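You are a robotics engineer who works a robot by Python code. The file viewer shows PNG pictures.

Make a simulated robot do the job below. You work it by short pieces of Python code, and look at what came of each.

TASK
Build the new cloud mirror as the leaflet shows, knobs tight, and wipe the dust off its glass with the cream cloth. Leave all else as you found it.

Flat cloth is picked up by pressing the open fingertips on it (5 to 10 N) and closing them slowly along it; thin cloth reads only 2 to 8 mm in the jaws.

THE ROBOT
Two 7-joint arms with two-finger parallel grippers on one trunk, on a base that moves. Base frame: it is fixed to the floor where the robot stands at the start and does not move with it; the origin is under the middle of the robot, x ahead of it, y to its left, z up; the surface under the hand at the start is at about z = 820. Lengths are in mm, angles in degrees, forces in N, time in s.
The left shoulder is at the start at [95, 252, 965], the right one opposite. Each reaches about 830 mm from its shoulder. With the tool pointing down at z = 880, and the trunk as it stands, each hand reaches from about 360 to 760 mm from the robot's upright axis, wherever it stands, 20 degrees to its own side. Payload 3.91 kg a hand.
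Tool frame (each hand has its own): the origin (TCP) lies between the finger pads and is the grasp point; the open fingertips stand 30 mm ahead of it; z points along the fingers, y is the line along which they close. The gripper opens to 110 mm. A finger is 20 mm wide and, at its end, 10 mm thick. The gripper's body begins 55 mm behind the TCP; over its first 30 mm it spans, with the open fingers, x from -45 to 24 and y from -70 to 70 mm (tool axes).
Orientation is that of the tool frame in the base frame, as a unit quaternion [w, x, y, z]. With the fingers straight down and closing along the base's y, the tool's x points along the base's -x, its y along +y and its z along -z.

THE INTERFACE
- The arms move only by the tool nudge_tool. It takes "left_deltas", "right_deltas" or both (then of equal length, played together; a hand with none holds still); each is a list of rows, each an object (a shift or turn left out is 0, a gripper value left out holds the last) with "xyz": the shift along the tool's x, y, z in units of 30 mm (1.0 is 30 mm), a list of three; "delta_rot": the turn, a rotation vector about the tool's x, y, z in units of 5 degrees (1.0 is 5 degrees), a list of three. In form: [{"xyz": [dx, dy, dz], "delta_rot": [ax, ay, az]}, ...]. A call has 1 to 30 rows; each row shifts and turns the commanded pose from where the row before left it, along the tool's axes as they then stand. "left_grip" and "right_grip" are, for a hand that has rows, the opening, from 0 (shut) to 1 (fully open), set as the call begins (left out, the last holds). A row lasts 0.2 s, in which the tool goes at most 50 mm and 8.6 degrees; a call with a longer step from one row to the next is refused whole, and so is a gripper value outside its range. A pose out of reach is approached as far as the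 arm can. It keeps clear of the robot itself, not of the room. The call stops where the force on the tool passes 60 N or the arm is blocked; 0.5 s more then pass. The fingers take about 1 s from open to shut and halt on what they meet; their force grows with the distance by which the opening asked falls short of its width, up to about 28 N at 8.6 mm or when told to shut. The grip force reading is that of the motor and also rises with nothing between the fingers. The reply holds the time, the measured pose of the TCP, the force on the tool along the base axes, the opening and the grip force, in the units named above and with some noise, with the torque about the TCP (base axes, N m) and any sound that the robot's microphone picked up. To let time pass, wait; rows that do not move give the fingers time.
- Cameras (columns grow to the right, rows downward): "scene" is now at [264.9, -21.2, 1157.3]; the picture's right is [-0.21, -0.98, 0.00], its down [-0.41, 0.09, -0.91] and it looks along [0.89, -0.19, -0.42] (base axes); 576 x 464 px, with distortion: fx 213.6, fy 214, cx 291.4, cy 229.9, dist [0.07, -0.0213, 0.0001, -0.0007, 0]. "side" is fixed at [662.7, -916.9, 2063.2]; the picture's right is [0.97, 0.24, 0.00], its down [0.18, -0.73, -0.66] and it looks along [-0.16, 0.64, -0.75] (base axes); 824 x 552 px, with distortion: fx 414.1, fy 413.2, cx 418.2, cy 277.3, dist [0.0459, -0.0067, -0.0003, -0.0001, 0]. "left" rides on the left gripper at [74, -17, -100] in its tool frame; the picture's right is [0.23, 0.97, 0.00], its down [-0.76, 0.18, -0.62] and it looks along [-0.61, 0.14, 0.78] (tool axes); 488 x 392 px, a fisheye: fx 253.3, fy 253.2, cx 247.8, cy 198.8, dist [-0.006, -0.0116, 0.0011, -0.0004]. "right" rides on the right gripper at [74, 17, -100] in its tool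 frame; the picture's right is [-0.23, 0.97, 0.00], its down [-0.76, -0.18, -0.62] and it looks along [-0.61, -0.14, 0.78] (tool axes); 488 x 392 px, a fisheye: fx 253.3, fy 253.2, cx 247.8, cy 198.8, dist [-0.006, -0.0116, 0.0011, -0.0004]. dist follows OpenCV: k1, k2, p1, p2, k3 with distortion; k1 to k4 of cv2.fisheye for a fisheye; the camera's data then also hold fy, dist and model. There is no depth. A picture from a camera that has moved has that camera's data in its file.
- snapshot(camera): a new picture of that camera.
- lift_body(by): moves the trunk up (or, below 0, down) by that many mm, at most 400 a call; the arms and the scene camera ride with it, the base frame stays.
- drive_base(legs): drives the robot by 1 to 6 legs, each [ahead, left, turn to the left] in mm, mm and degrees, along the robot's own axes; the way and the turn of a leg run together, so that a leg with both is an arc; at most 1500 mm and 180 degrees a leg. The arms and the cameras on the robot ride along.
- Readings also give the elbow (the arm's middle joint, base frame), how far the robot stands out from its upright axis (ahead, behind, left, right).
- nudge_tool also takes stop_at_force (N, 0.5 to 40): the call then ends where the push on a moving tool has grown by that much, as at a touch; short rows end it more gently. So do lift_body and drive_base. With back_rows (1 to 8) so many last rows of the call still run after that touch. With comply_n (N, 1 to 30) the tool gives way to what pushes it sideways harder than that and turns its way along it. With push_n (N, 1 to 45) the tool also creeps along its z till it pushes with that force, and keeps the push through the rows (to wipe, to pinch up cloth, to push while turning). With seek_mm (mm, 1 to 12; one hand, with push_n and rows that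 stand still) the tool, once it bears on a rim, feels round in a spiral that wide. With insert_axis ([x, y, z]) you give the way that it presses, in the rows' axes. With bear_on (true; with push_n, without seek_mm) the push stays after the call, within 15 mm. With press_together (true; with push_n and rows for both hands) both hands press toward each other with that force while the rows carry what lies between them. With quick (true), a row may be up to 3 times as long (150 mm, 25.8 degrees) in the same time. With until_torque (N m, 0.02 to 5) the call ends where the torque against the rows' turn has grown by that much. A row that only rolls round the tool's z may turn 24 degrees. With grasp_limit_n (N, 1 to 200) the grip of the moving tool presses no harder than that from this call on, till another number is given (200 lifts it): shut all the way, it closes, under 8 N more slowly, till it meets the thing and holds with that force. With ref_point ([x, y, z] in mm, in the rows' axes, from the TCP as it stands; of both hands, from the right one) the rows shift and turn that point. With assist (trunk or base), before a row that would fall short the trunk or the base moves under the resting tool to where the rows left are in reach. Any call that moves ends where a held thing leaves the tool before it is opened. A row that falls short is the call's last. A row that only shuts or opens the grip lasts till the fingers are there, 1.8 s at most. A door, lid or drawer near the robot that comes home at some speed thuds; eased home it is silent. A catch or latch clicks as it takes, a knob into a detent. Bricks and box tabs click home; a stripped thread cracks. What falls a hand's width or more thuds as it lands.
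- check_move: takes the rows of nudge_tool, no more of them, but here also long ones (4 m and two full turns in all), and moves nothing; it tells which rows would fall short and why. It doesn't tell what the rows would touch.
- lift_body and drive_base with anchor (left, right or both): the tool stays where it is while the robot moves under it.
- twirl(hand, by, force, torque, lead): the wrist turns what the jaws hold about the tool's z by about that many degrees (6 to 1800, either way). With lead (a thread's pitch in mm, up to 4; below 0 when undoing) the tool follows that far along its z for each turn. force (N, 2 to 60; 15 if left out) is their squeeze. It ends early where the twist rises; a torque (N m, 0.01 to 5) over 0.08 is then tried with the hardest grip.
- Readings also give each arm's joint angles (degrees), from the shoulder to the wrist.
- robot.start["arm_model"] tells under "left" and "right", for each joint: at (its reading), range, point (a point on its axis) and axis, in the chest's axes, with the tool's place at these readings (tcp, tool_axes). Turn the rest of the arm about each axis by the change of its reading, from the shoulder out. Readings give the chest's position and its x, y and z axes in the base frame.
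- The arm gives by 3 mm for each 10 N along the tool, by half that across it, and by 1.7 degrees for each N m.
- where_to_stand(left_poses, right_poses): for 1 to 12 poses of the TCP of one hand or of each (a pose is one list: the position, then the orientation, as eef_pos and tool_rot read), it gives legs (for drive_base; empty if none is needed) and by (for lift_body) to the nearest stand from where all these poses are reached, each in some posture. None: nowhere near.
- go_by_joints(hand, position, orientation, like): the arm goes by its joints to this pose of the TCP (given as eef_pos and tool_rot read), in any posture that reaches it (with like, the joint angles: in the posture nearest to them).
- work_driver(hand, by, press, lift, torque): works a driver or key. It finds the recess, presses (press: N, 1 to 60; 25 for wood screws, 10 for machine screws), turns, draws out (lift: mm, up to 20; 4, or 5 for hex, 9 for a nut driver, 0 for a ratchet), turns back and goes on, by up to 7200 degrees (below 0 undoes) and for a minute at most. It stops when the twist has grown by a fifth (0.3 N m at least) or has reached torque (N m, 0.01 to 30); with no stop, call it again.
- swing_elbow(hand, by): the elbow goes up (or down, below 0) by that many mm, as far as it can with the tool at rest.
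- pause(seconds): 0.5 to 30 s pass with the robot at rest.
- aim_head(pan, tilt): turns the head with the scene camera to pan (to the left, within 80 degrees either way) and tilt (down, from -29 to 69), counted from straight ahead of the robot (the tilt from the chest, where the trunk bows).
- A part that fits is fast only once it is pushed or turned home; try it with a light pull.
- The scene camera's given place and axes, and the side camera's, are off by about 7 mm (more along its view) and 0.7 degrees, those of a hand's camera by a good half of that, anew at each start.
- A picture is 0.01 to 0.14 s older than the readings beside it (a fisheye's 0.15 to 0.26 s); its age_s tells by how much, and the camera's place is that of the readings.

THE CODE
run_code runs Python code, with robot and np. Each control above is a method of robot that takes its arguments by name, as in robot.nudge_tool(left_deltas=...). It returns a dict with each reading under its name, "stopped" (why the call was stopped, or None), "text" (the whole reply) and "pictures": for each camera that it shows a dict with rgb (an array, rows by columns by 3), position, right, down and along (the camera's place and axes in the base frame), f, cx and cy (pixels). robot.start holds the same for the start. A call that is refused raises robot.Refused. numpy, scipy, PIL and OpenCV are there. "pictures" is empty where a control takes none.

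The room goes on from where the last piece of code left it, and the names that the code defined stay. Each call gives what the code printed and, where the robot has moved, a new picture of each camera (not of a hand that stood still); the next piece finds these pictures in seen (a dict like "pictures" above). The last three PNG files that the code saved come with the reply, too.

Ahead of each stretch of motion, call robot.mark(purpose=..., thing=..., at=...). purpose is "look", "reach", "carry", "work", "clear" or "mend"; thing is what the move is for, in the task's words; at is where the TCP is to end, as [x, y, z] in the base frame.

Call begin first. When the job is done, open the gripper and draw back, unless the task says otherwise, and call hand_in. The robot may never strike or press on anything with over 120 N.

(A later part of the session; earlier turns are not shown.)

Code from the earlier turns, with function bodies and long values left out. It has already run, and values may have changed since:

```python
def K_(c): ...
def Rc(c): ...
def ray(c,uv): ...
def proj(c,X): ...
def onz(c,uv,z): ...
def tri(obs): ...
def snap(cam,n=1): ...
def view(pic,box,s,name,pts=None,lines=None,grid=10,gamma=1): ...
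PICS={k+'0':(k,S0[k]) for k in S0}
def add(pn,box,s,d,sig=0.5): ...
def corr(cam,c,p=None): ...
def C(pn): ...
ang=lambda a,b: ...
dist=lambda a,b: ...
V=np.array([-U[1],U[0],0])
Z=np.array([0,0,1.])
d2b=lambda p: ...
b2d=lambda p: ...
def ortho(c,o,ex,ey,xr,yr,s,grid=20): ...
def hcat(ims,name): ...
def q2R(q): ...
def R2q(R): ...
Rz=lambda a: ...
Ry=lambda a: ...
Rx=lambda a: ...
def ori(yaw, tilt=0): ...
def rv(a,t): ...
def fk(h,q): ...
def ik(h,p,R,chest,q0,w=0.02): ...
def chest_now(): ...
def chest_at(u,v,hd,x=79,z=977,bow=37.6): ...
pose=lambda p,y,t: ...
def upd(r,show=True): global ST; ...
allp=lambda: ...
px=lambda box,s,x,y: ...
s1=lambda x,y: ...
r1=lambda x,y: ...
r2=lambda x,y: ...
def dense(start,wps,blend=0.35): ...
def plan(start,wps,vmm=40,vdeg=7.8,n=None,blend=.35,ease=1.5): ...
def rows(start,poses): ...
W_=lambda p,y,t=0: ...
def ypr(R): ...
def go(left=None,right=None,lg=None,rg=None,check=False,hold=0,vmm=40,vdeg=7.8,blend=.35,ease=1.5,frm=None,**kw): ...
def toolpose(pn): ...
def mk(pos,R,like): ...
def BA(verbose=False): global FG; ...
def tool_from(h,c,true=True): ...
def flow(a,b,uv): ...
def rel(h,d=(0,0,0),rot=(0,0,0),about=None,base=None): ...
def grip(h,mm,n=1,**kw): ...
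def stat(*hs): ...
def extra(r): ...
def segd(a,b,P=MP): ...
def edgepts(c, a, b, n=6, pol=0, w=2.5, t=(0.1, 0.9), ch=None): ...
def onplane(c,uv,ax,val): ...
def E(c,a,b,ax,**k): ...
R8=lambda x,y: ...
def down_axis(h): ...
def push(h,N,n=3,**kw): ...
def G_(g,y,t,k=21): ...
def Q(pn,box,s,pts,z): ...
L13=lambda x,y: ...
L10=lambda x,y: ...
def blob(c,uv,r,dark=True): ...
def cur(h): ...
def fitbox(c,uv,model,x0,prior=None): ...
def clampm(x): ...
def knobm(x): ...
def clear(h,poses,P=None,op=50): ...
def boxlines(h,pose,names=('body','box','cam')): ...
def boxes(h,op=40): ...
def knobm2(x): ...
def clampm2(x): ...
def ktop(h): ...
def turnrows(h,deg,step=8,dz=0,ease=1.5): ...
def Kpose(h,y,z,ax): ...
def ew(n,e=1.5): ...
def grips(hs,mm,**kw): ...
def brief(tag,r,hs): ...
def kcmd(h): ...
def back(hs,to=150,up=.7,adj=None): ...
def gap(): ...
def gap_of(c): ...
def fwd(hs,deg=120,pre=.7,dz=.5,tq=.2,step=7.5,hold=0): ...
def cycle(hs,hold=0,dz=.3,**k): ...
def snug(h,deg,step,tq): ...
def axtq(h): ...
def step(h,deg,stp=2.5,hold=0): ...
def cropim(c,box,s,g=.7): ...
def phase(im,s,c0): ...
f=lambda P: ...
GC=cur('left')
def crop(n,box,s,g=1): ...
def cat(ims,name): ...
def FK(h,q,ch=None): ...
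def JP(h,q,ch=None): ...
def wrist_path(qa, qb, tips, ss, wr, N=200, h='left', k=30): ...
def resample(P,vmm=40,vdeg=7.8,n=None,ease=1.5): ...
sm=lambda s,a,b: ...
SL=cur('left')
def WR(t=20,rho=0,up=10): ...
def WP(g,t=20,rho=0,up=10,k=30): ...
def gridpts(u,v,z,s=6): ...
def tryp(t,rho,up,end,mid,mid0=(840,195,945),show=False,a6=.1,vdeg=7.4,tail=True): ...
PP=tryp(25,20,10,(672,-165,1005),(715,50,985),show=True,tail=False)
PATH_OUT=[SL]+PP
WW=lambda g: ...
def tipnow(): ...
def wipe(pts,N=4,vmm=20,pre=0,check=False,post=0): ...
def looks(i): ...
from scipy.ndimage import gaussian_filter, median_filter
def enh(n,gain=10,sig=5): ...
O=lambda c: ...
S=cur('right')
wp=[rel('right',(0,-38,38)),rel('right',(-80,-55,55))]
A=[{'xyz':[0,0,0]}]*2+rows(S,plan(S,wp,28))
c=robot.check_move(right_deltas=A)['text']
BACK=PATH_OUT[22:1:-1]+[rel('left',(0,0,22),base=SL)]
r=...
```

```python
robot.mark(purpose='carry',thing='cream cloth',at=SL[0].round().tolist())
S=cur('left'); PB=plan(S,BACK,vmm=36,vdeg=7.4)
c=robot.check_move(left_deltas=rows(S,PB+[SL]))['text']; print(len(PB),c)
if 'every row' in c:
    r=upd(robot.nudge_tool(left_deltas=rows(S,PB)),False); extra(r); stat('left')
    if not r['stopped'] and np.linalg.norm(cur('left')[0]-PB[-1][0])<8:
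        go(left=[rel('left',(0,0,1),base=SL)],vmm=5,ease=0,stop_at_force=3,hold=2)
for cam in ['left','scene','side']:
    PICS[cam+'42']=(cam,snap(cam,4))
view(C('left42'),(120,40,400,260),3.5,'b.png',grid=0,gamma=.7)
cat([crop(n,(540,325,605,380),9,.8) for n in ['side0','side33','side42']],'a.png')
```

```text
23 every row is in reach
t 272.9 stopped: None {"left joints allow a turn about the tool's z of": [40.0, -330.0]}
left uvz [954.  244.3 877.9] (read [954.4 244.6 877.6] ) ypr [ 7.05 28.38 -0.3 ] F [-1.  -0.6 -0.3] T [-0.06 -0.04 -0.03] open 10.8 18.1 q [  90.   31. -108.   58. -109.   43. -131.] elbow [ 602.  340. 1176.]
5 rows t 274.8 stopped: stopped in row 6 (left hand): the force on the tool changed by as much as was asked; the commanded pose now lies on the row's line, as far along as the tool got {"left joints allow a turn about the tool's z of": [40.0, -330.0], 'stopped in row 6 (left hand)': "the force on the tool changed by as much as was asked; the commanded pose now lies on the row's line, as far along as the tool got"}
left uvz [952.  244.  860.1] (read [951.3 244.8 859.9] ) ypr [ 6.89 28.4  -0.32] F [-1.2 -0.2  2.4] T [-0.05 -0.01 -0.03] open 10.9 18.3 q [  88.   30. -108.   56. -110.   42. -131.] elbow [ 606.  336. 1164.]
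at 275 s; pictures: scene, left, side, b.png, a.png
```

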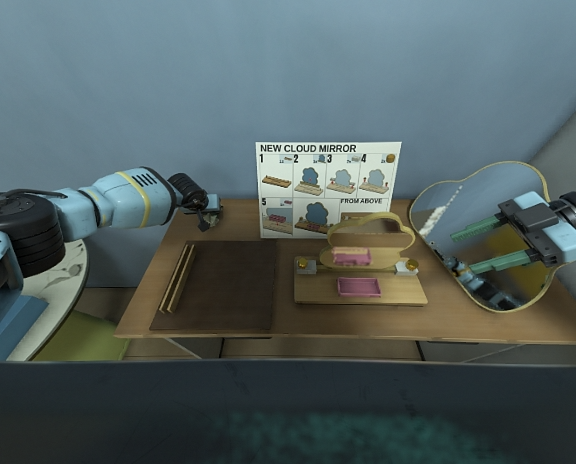

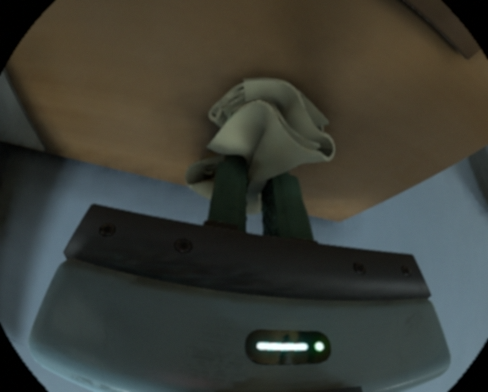

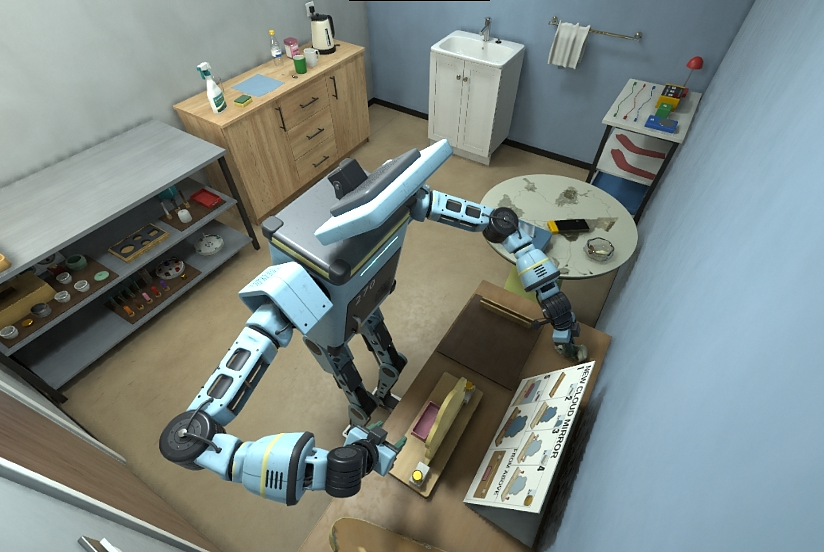

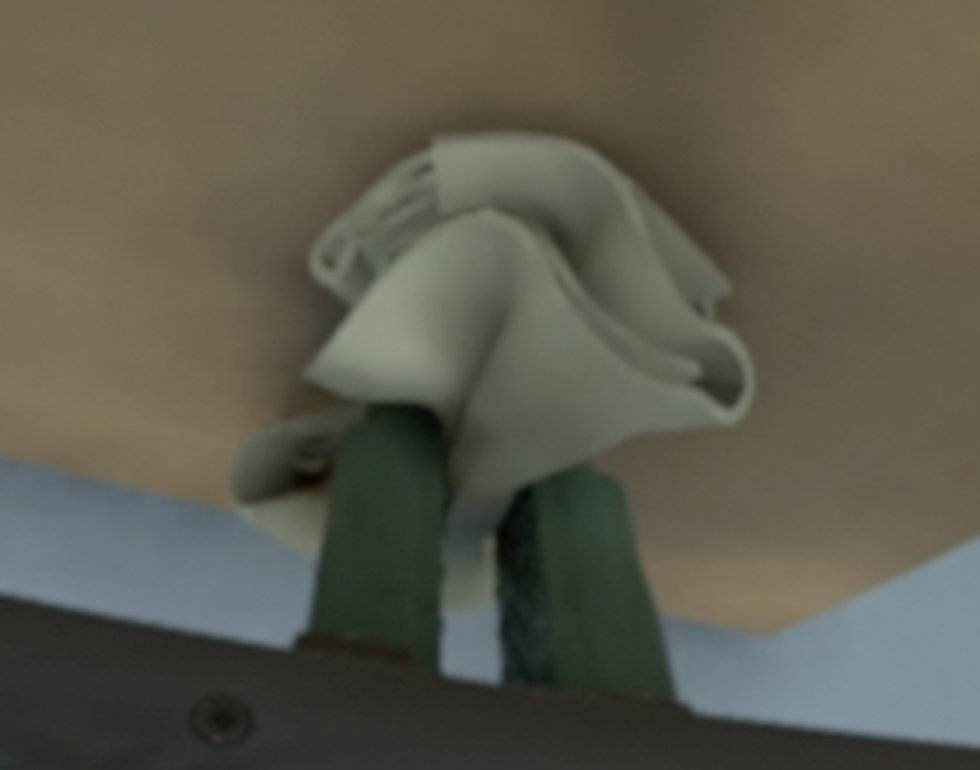

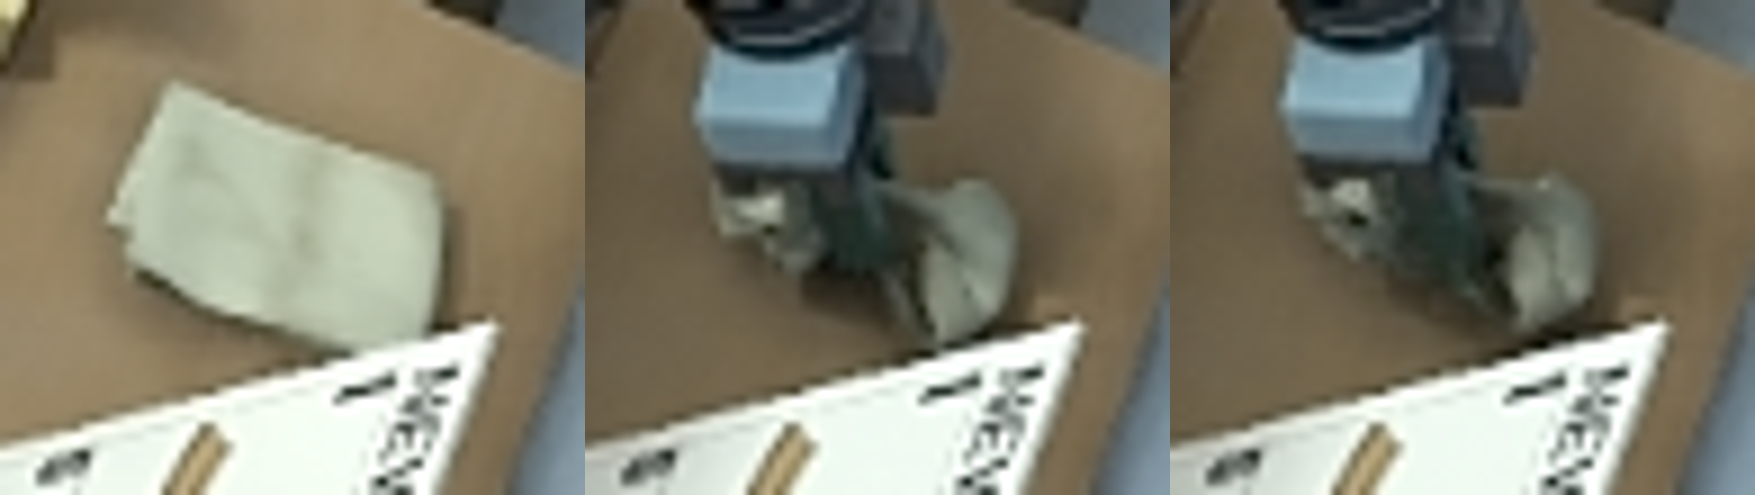

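```python
wpL=[rel('left',(-20,0,60)),rel('left',(-190,-10,170))]
robot.mark(purpose='clear',thing='cream cloth',at=wpL[-1][0].round().tolist())
r=grip('left',110,n=2)
for cam in ['left','scene','side']:
    PICS[cam+'43']=(cam,snap(cam,4))
view(C('left43'),(120,40,400,260),3.5,'b.png',grid=0,gamma=.7)
cat([crop(n,(540,325,605,380),9,.8) for n in ['side0','side30','side43']],'a.png')
go(left=wpL,check=True);
```

```text
t 276.1 stopped: None {'left_mean force': [-0.14, 0.07, 0.31], 'right_mean force': [0.07, 0.23, 0.13], "left joints allow a turn about the tool's z of": [40.0, -330.0]}
left uvz [953.3 244.9 860.9] (read [953.5 245.9 861. ] ) ypr [ 6.88 28.39 -0.42] F [ 0.2 -0.4  0.2] T [-0.01 -0.    0.  ] open 109.4 0.1 q [  88.   30. -108.   56. -109.   42. -132.] elbow [ 603.  336. 1163.]
8 rows: every row is in reach
at 276 s; pictures: scene, left, side, b.png, a.png
```

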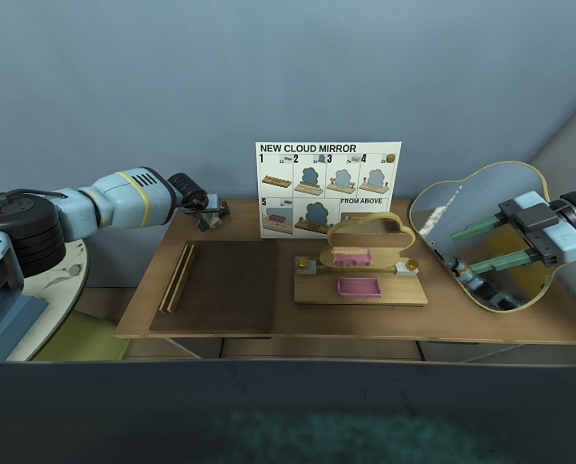

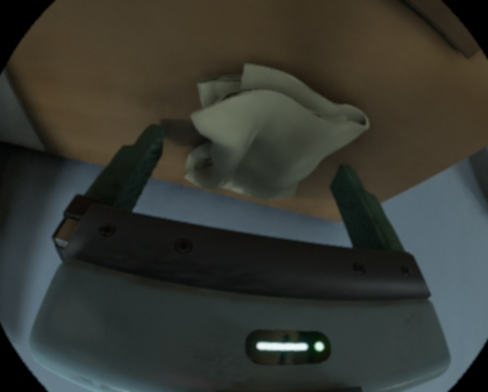

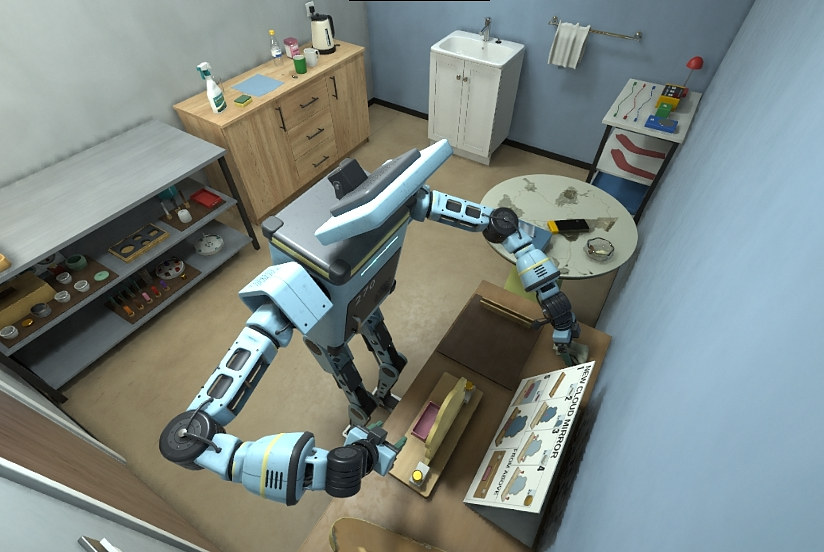

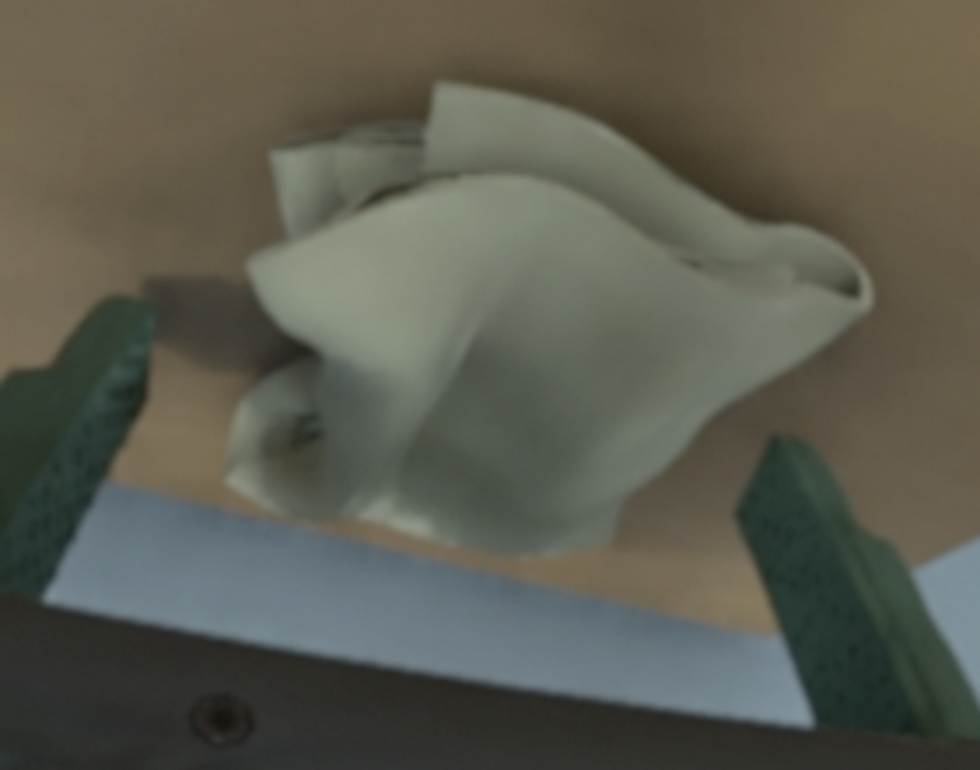

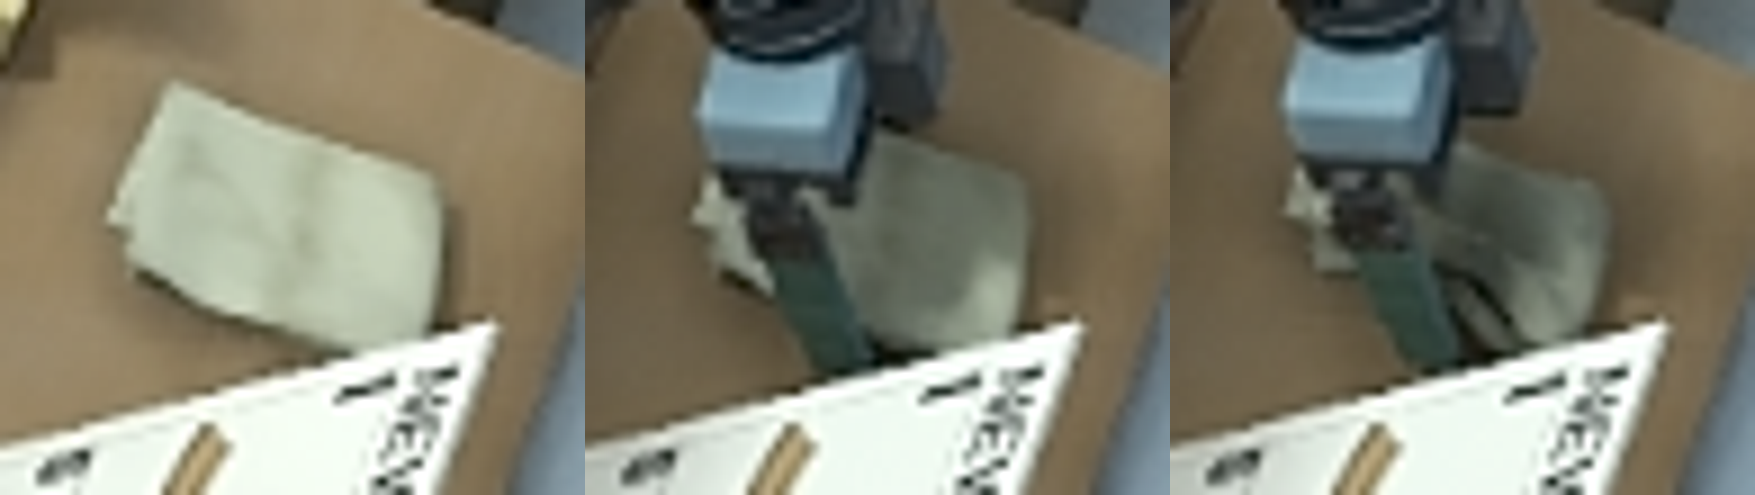

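```python
go(left=wpL,hold=2)
for cam in ['left','right','scene','side']:
    PICS[cam+'44']=(cam,snap(cam,12))
cat([crop('scene44',(250,135,440,315),5,.8),crop('side44',(370,310,620,530),4,.8)],'a.png')
cat([crop('scene30',(285,205,435,315),6,.8),crop('scene44',(285,205,435,315),6,.8)],'b.png')
cat([crop('side0',(0,0,824,552),1.1),crop('side44',(0,0,824,552),1.1)],'c.png')
```

```text
8 rows t 278.2 stopped: None {'left_mean force': [-0.53, -0.49, 0.43], 'right_mean force': [-0.38, -0.1, -0.15], "left joints allow a turn about the tool's z of": [70.0, -290.0]}
left uvz [ 761.   233.5 1030.2] (read [ 760.6  234.9 1030.2] ) ypr [ 6.97 28.53 -0.44] F [-0.2 -0.5  0.2] T [-0.02 -0.02 -0.03] open 109.4 0.0 q [ 110.   61. -108.  122. -120.   69. -105.] elbow [ 497.  469. 1259.]
at 278 s; pictures: scene, left, side, a.png, b.png, c.png
```

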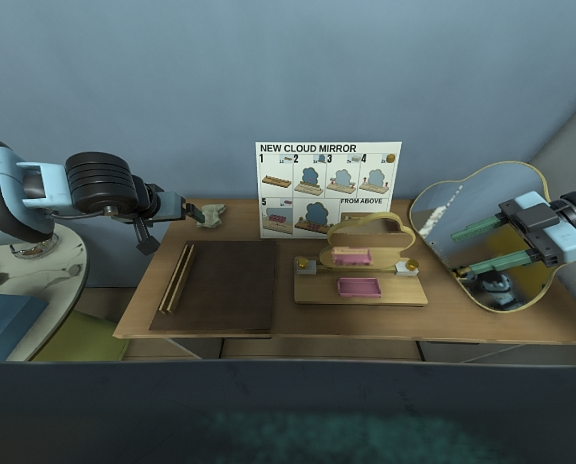

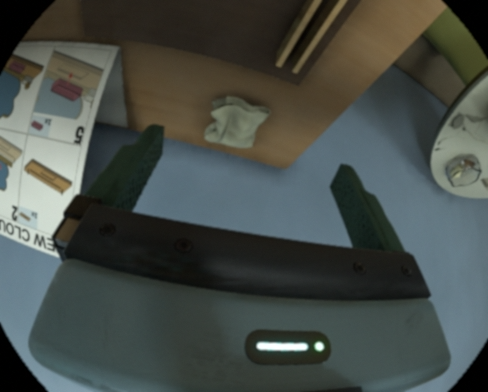

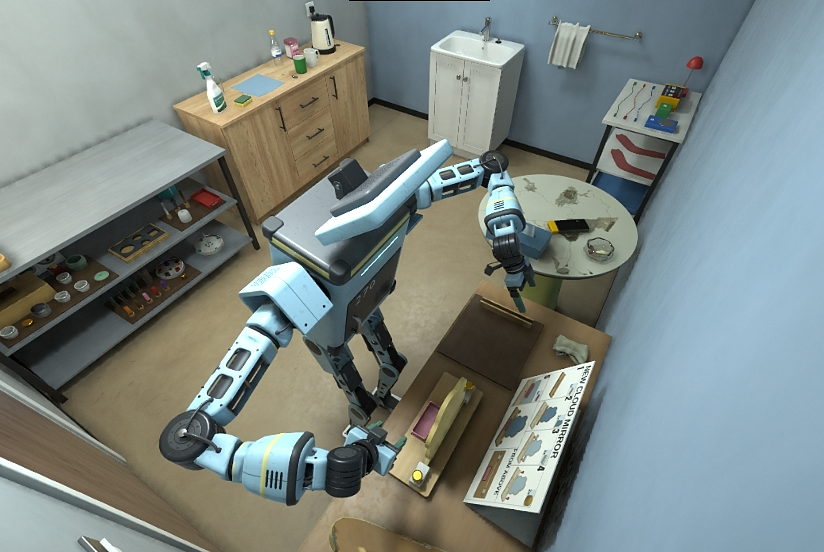

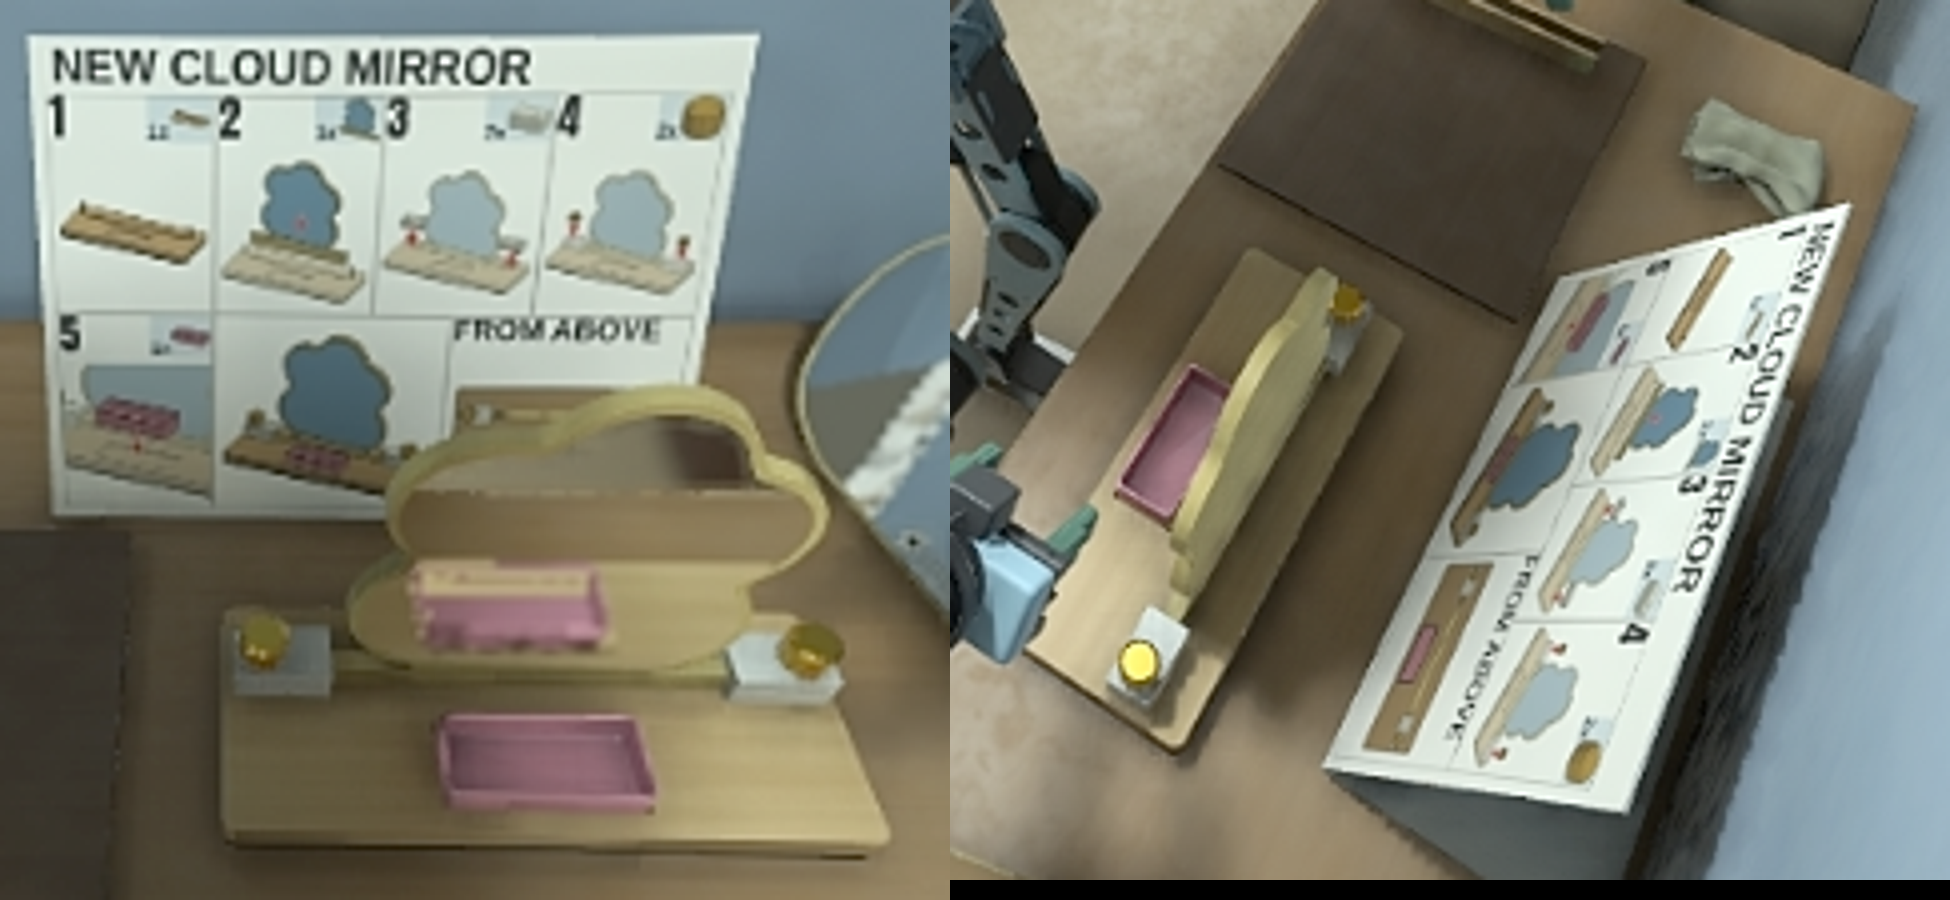

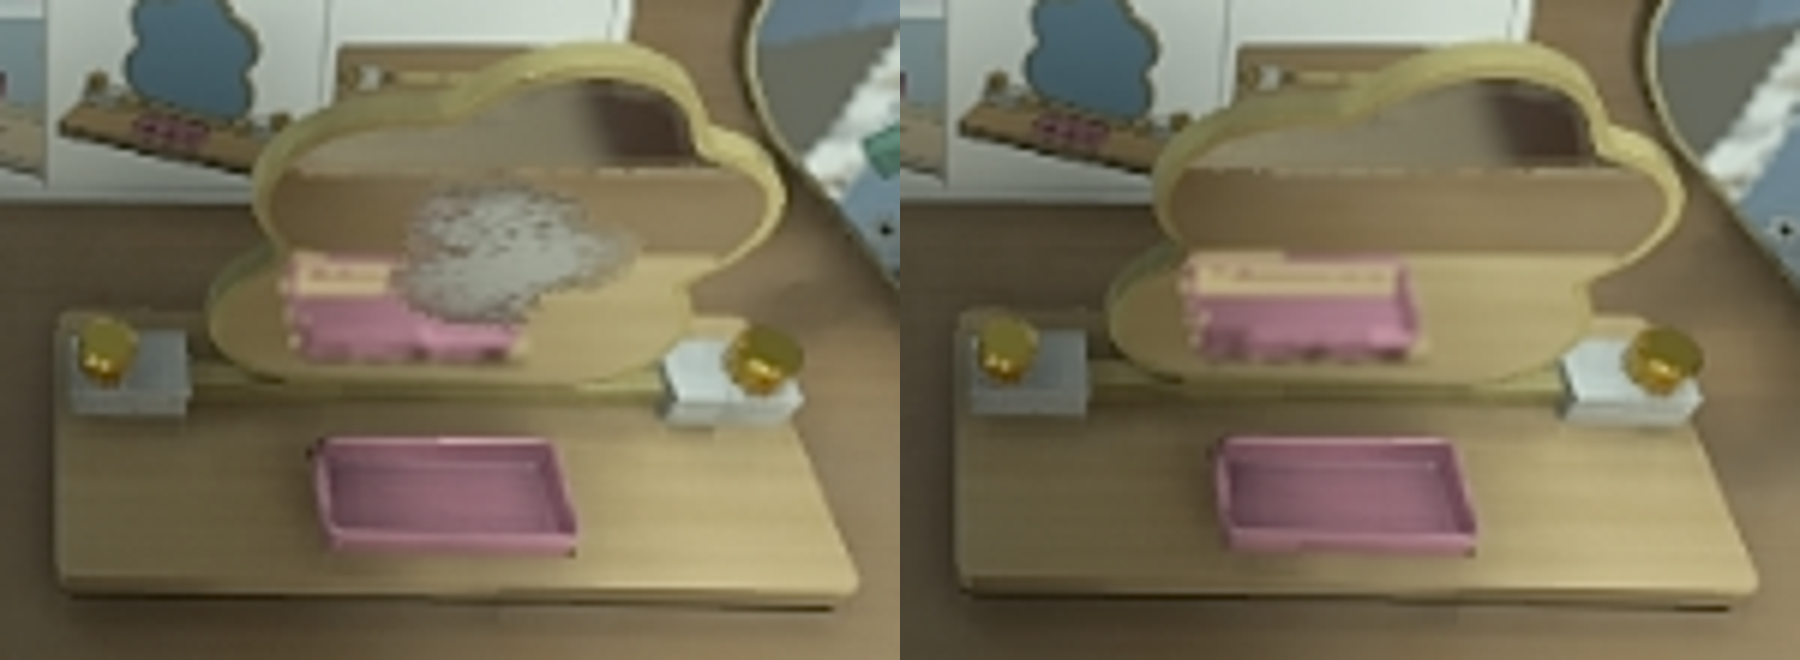

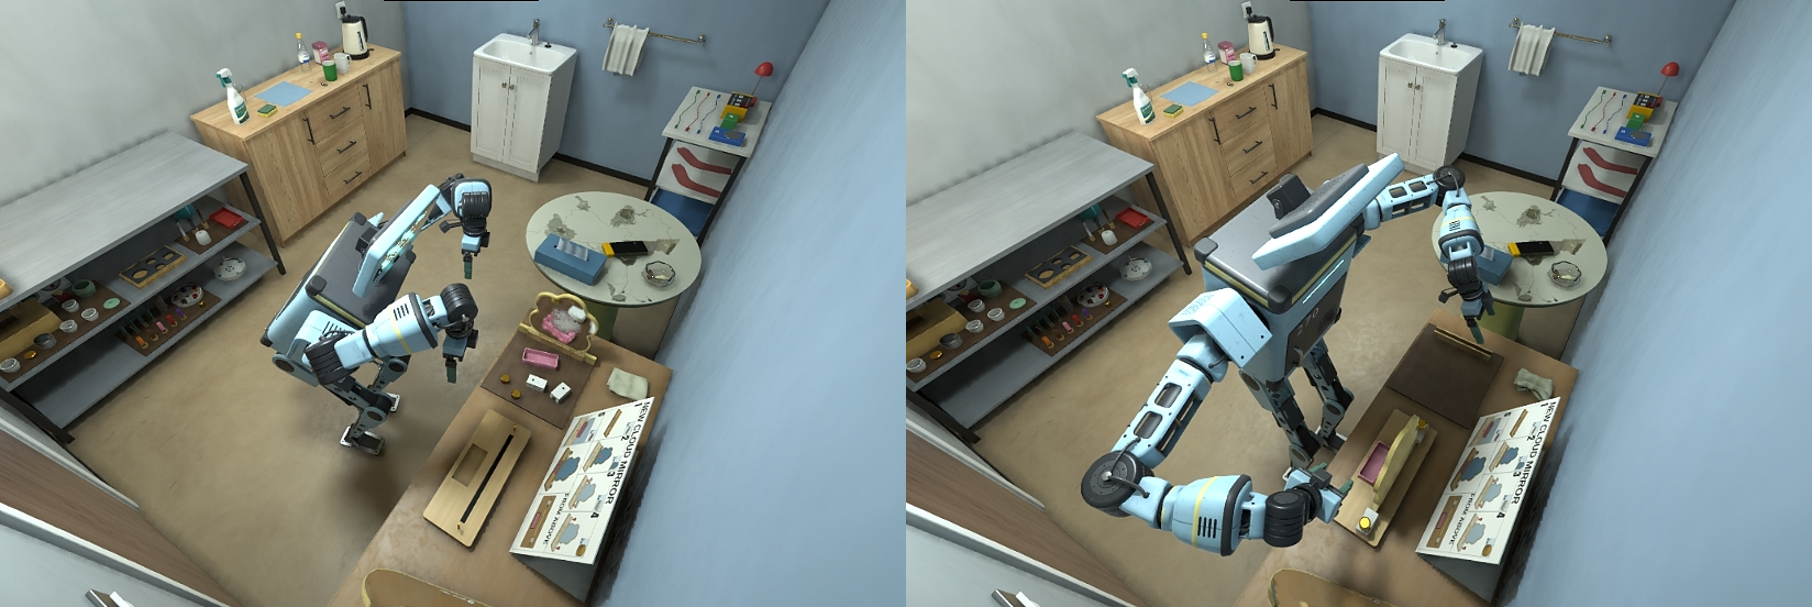

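Request:
hand_in()

```text
Handed in.
```

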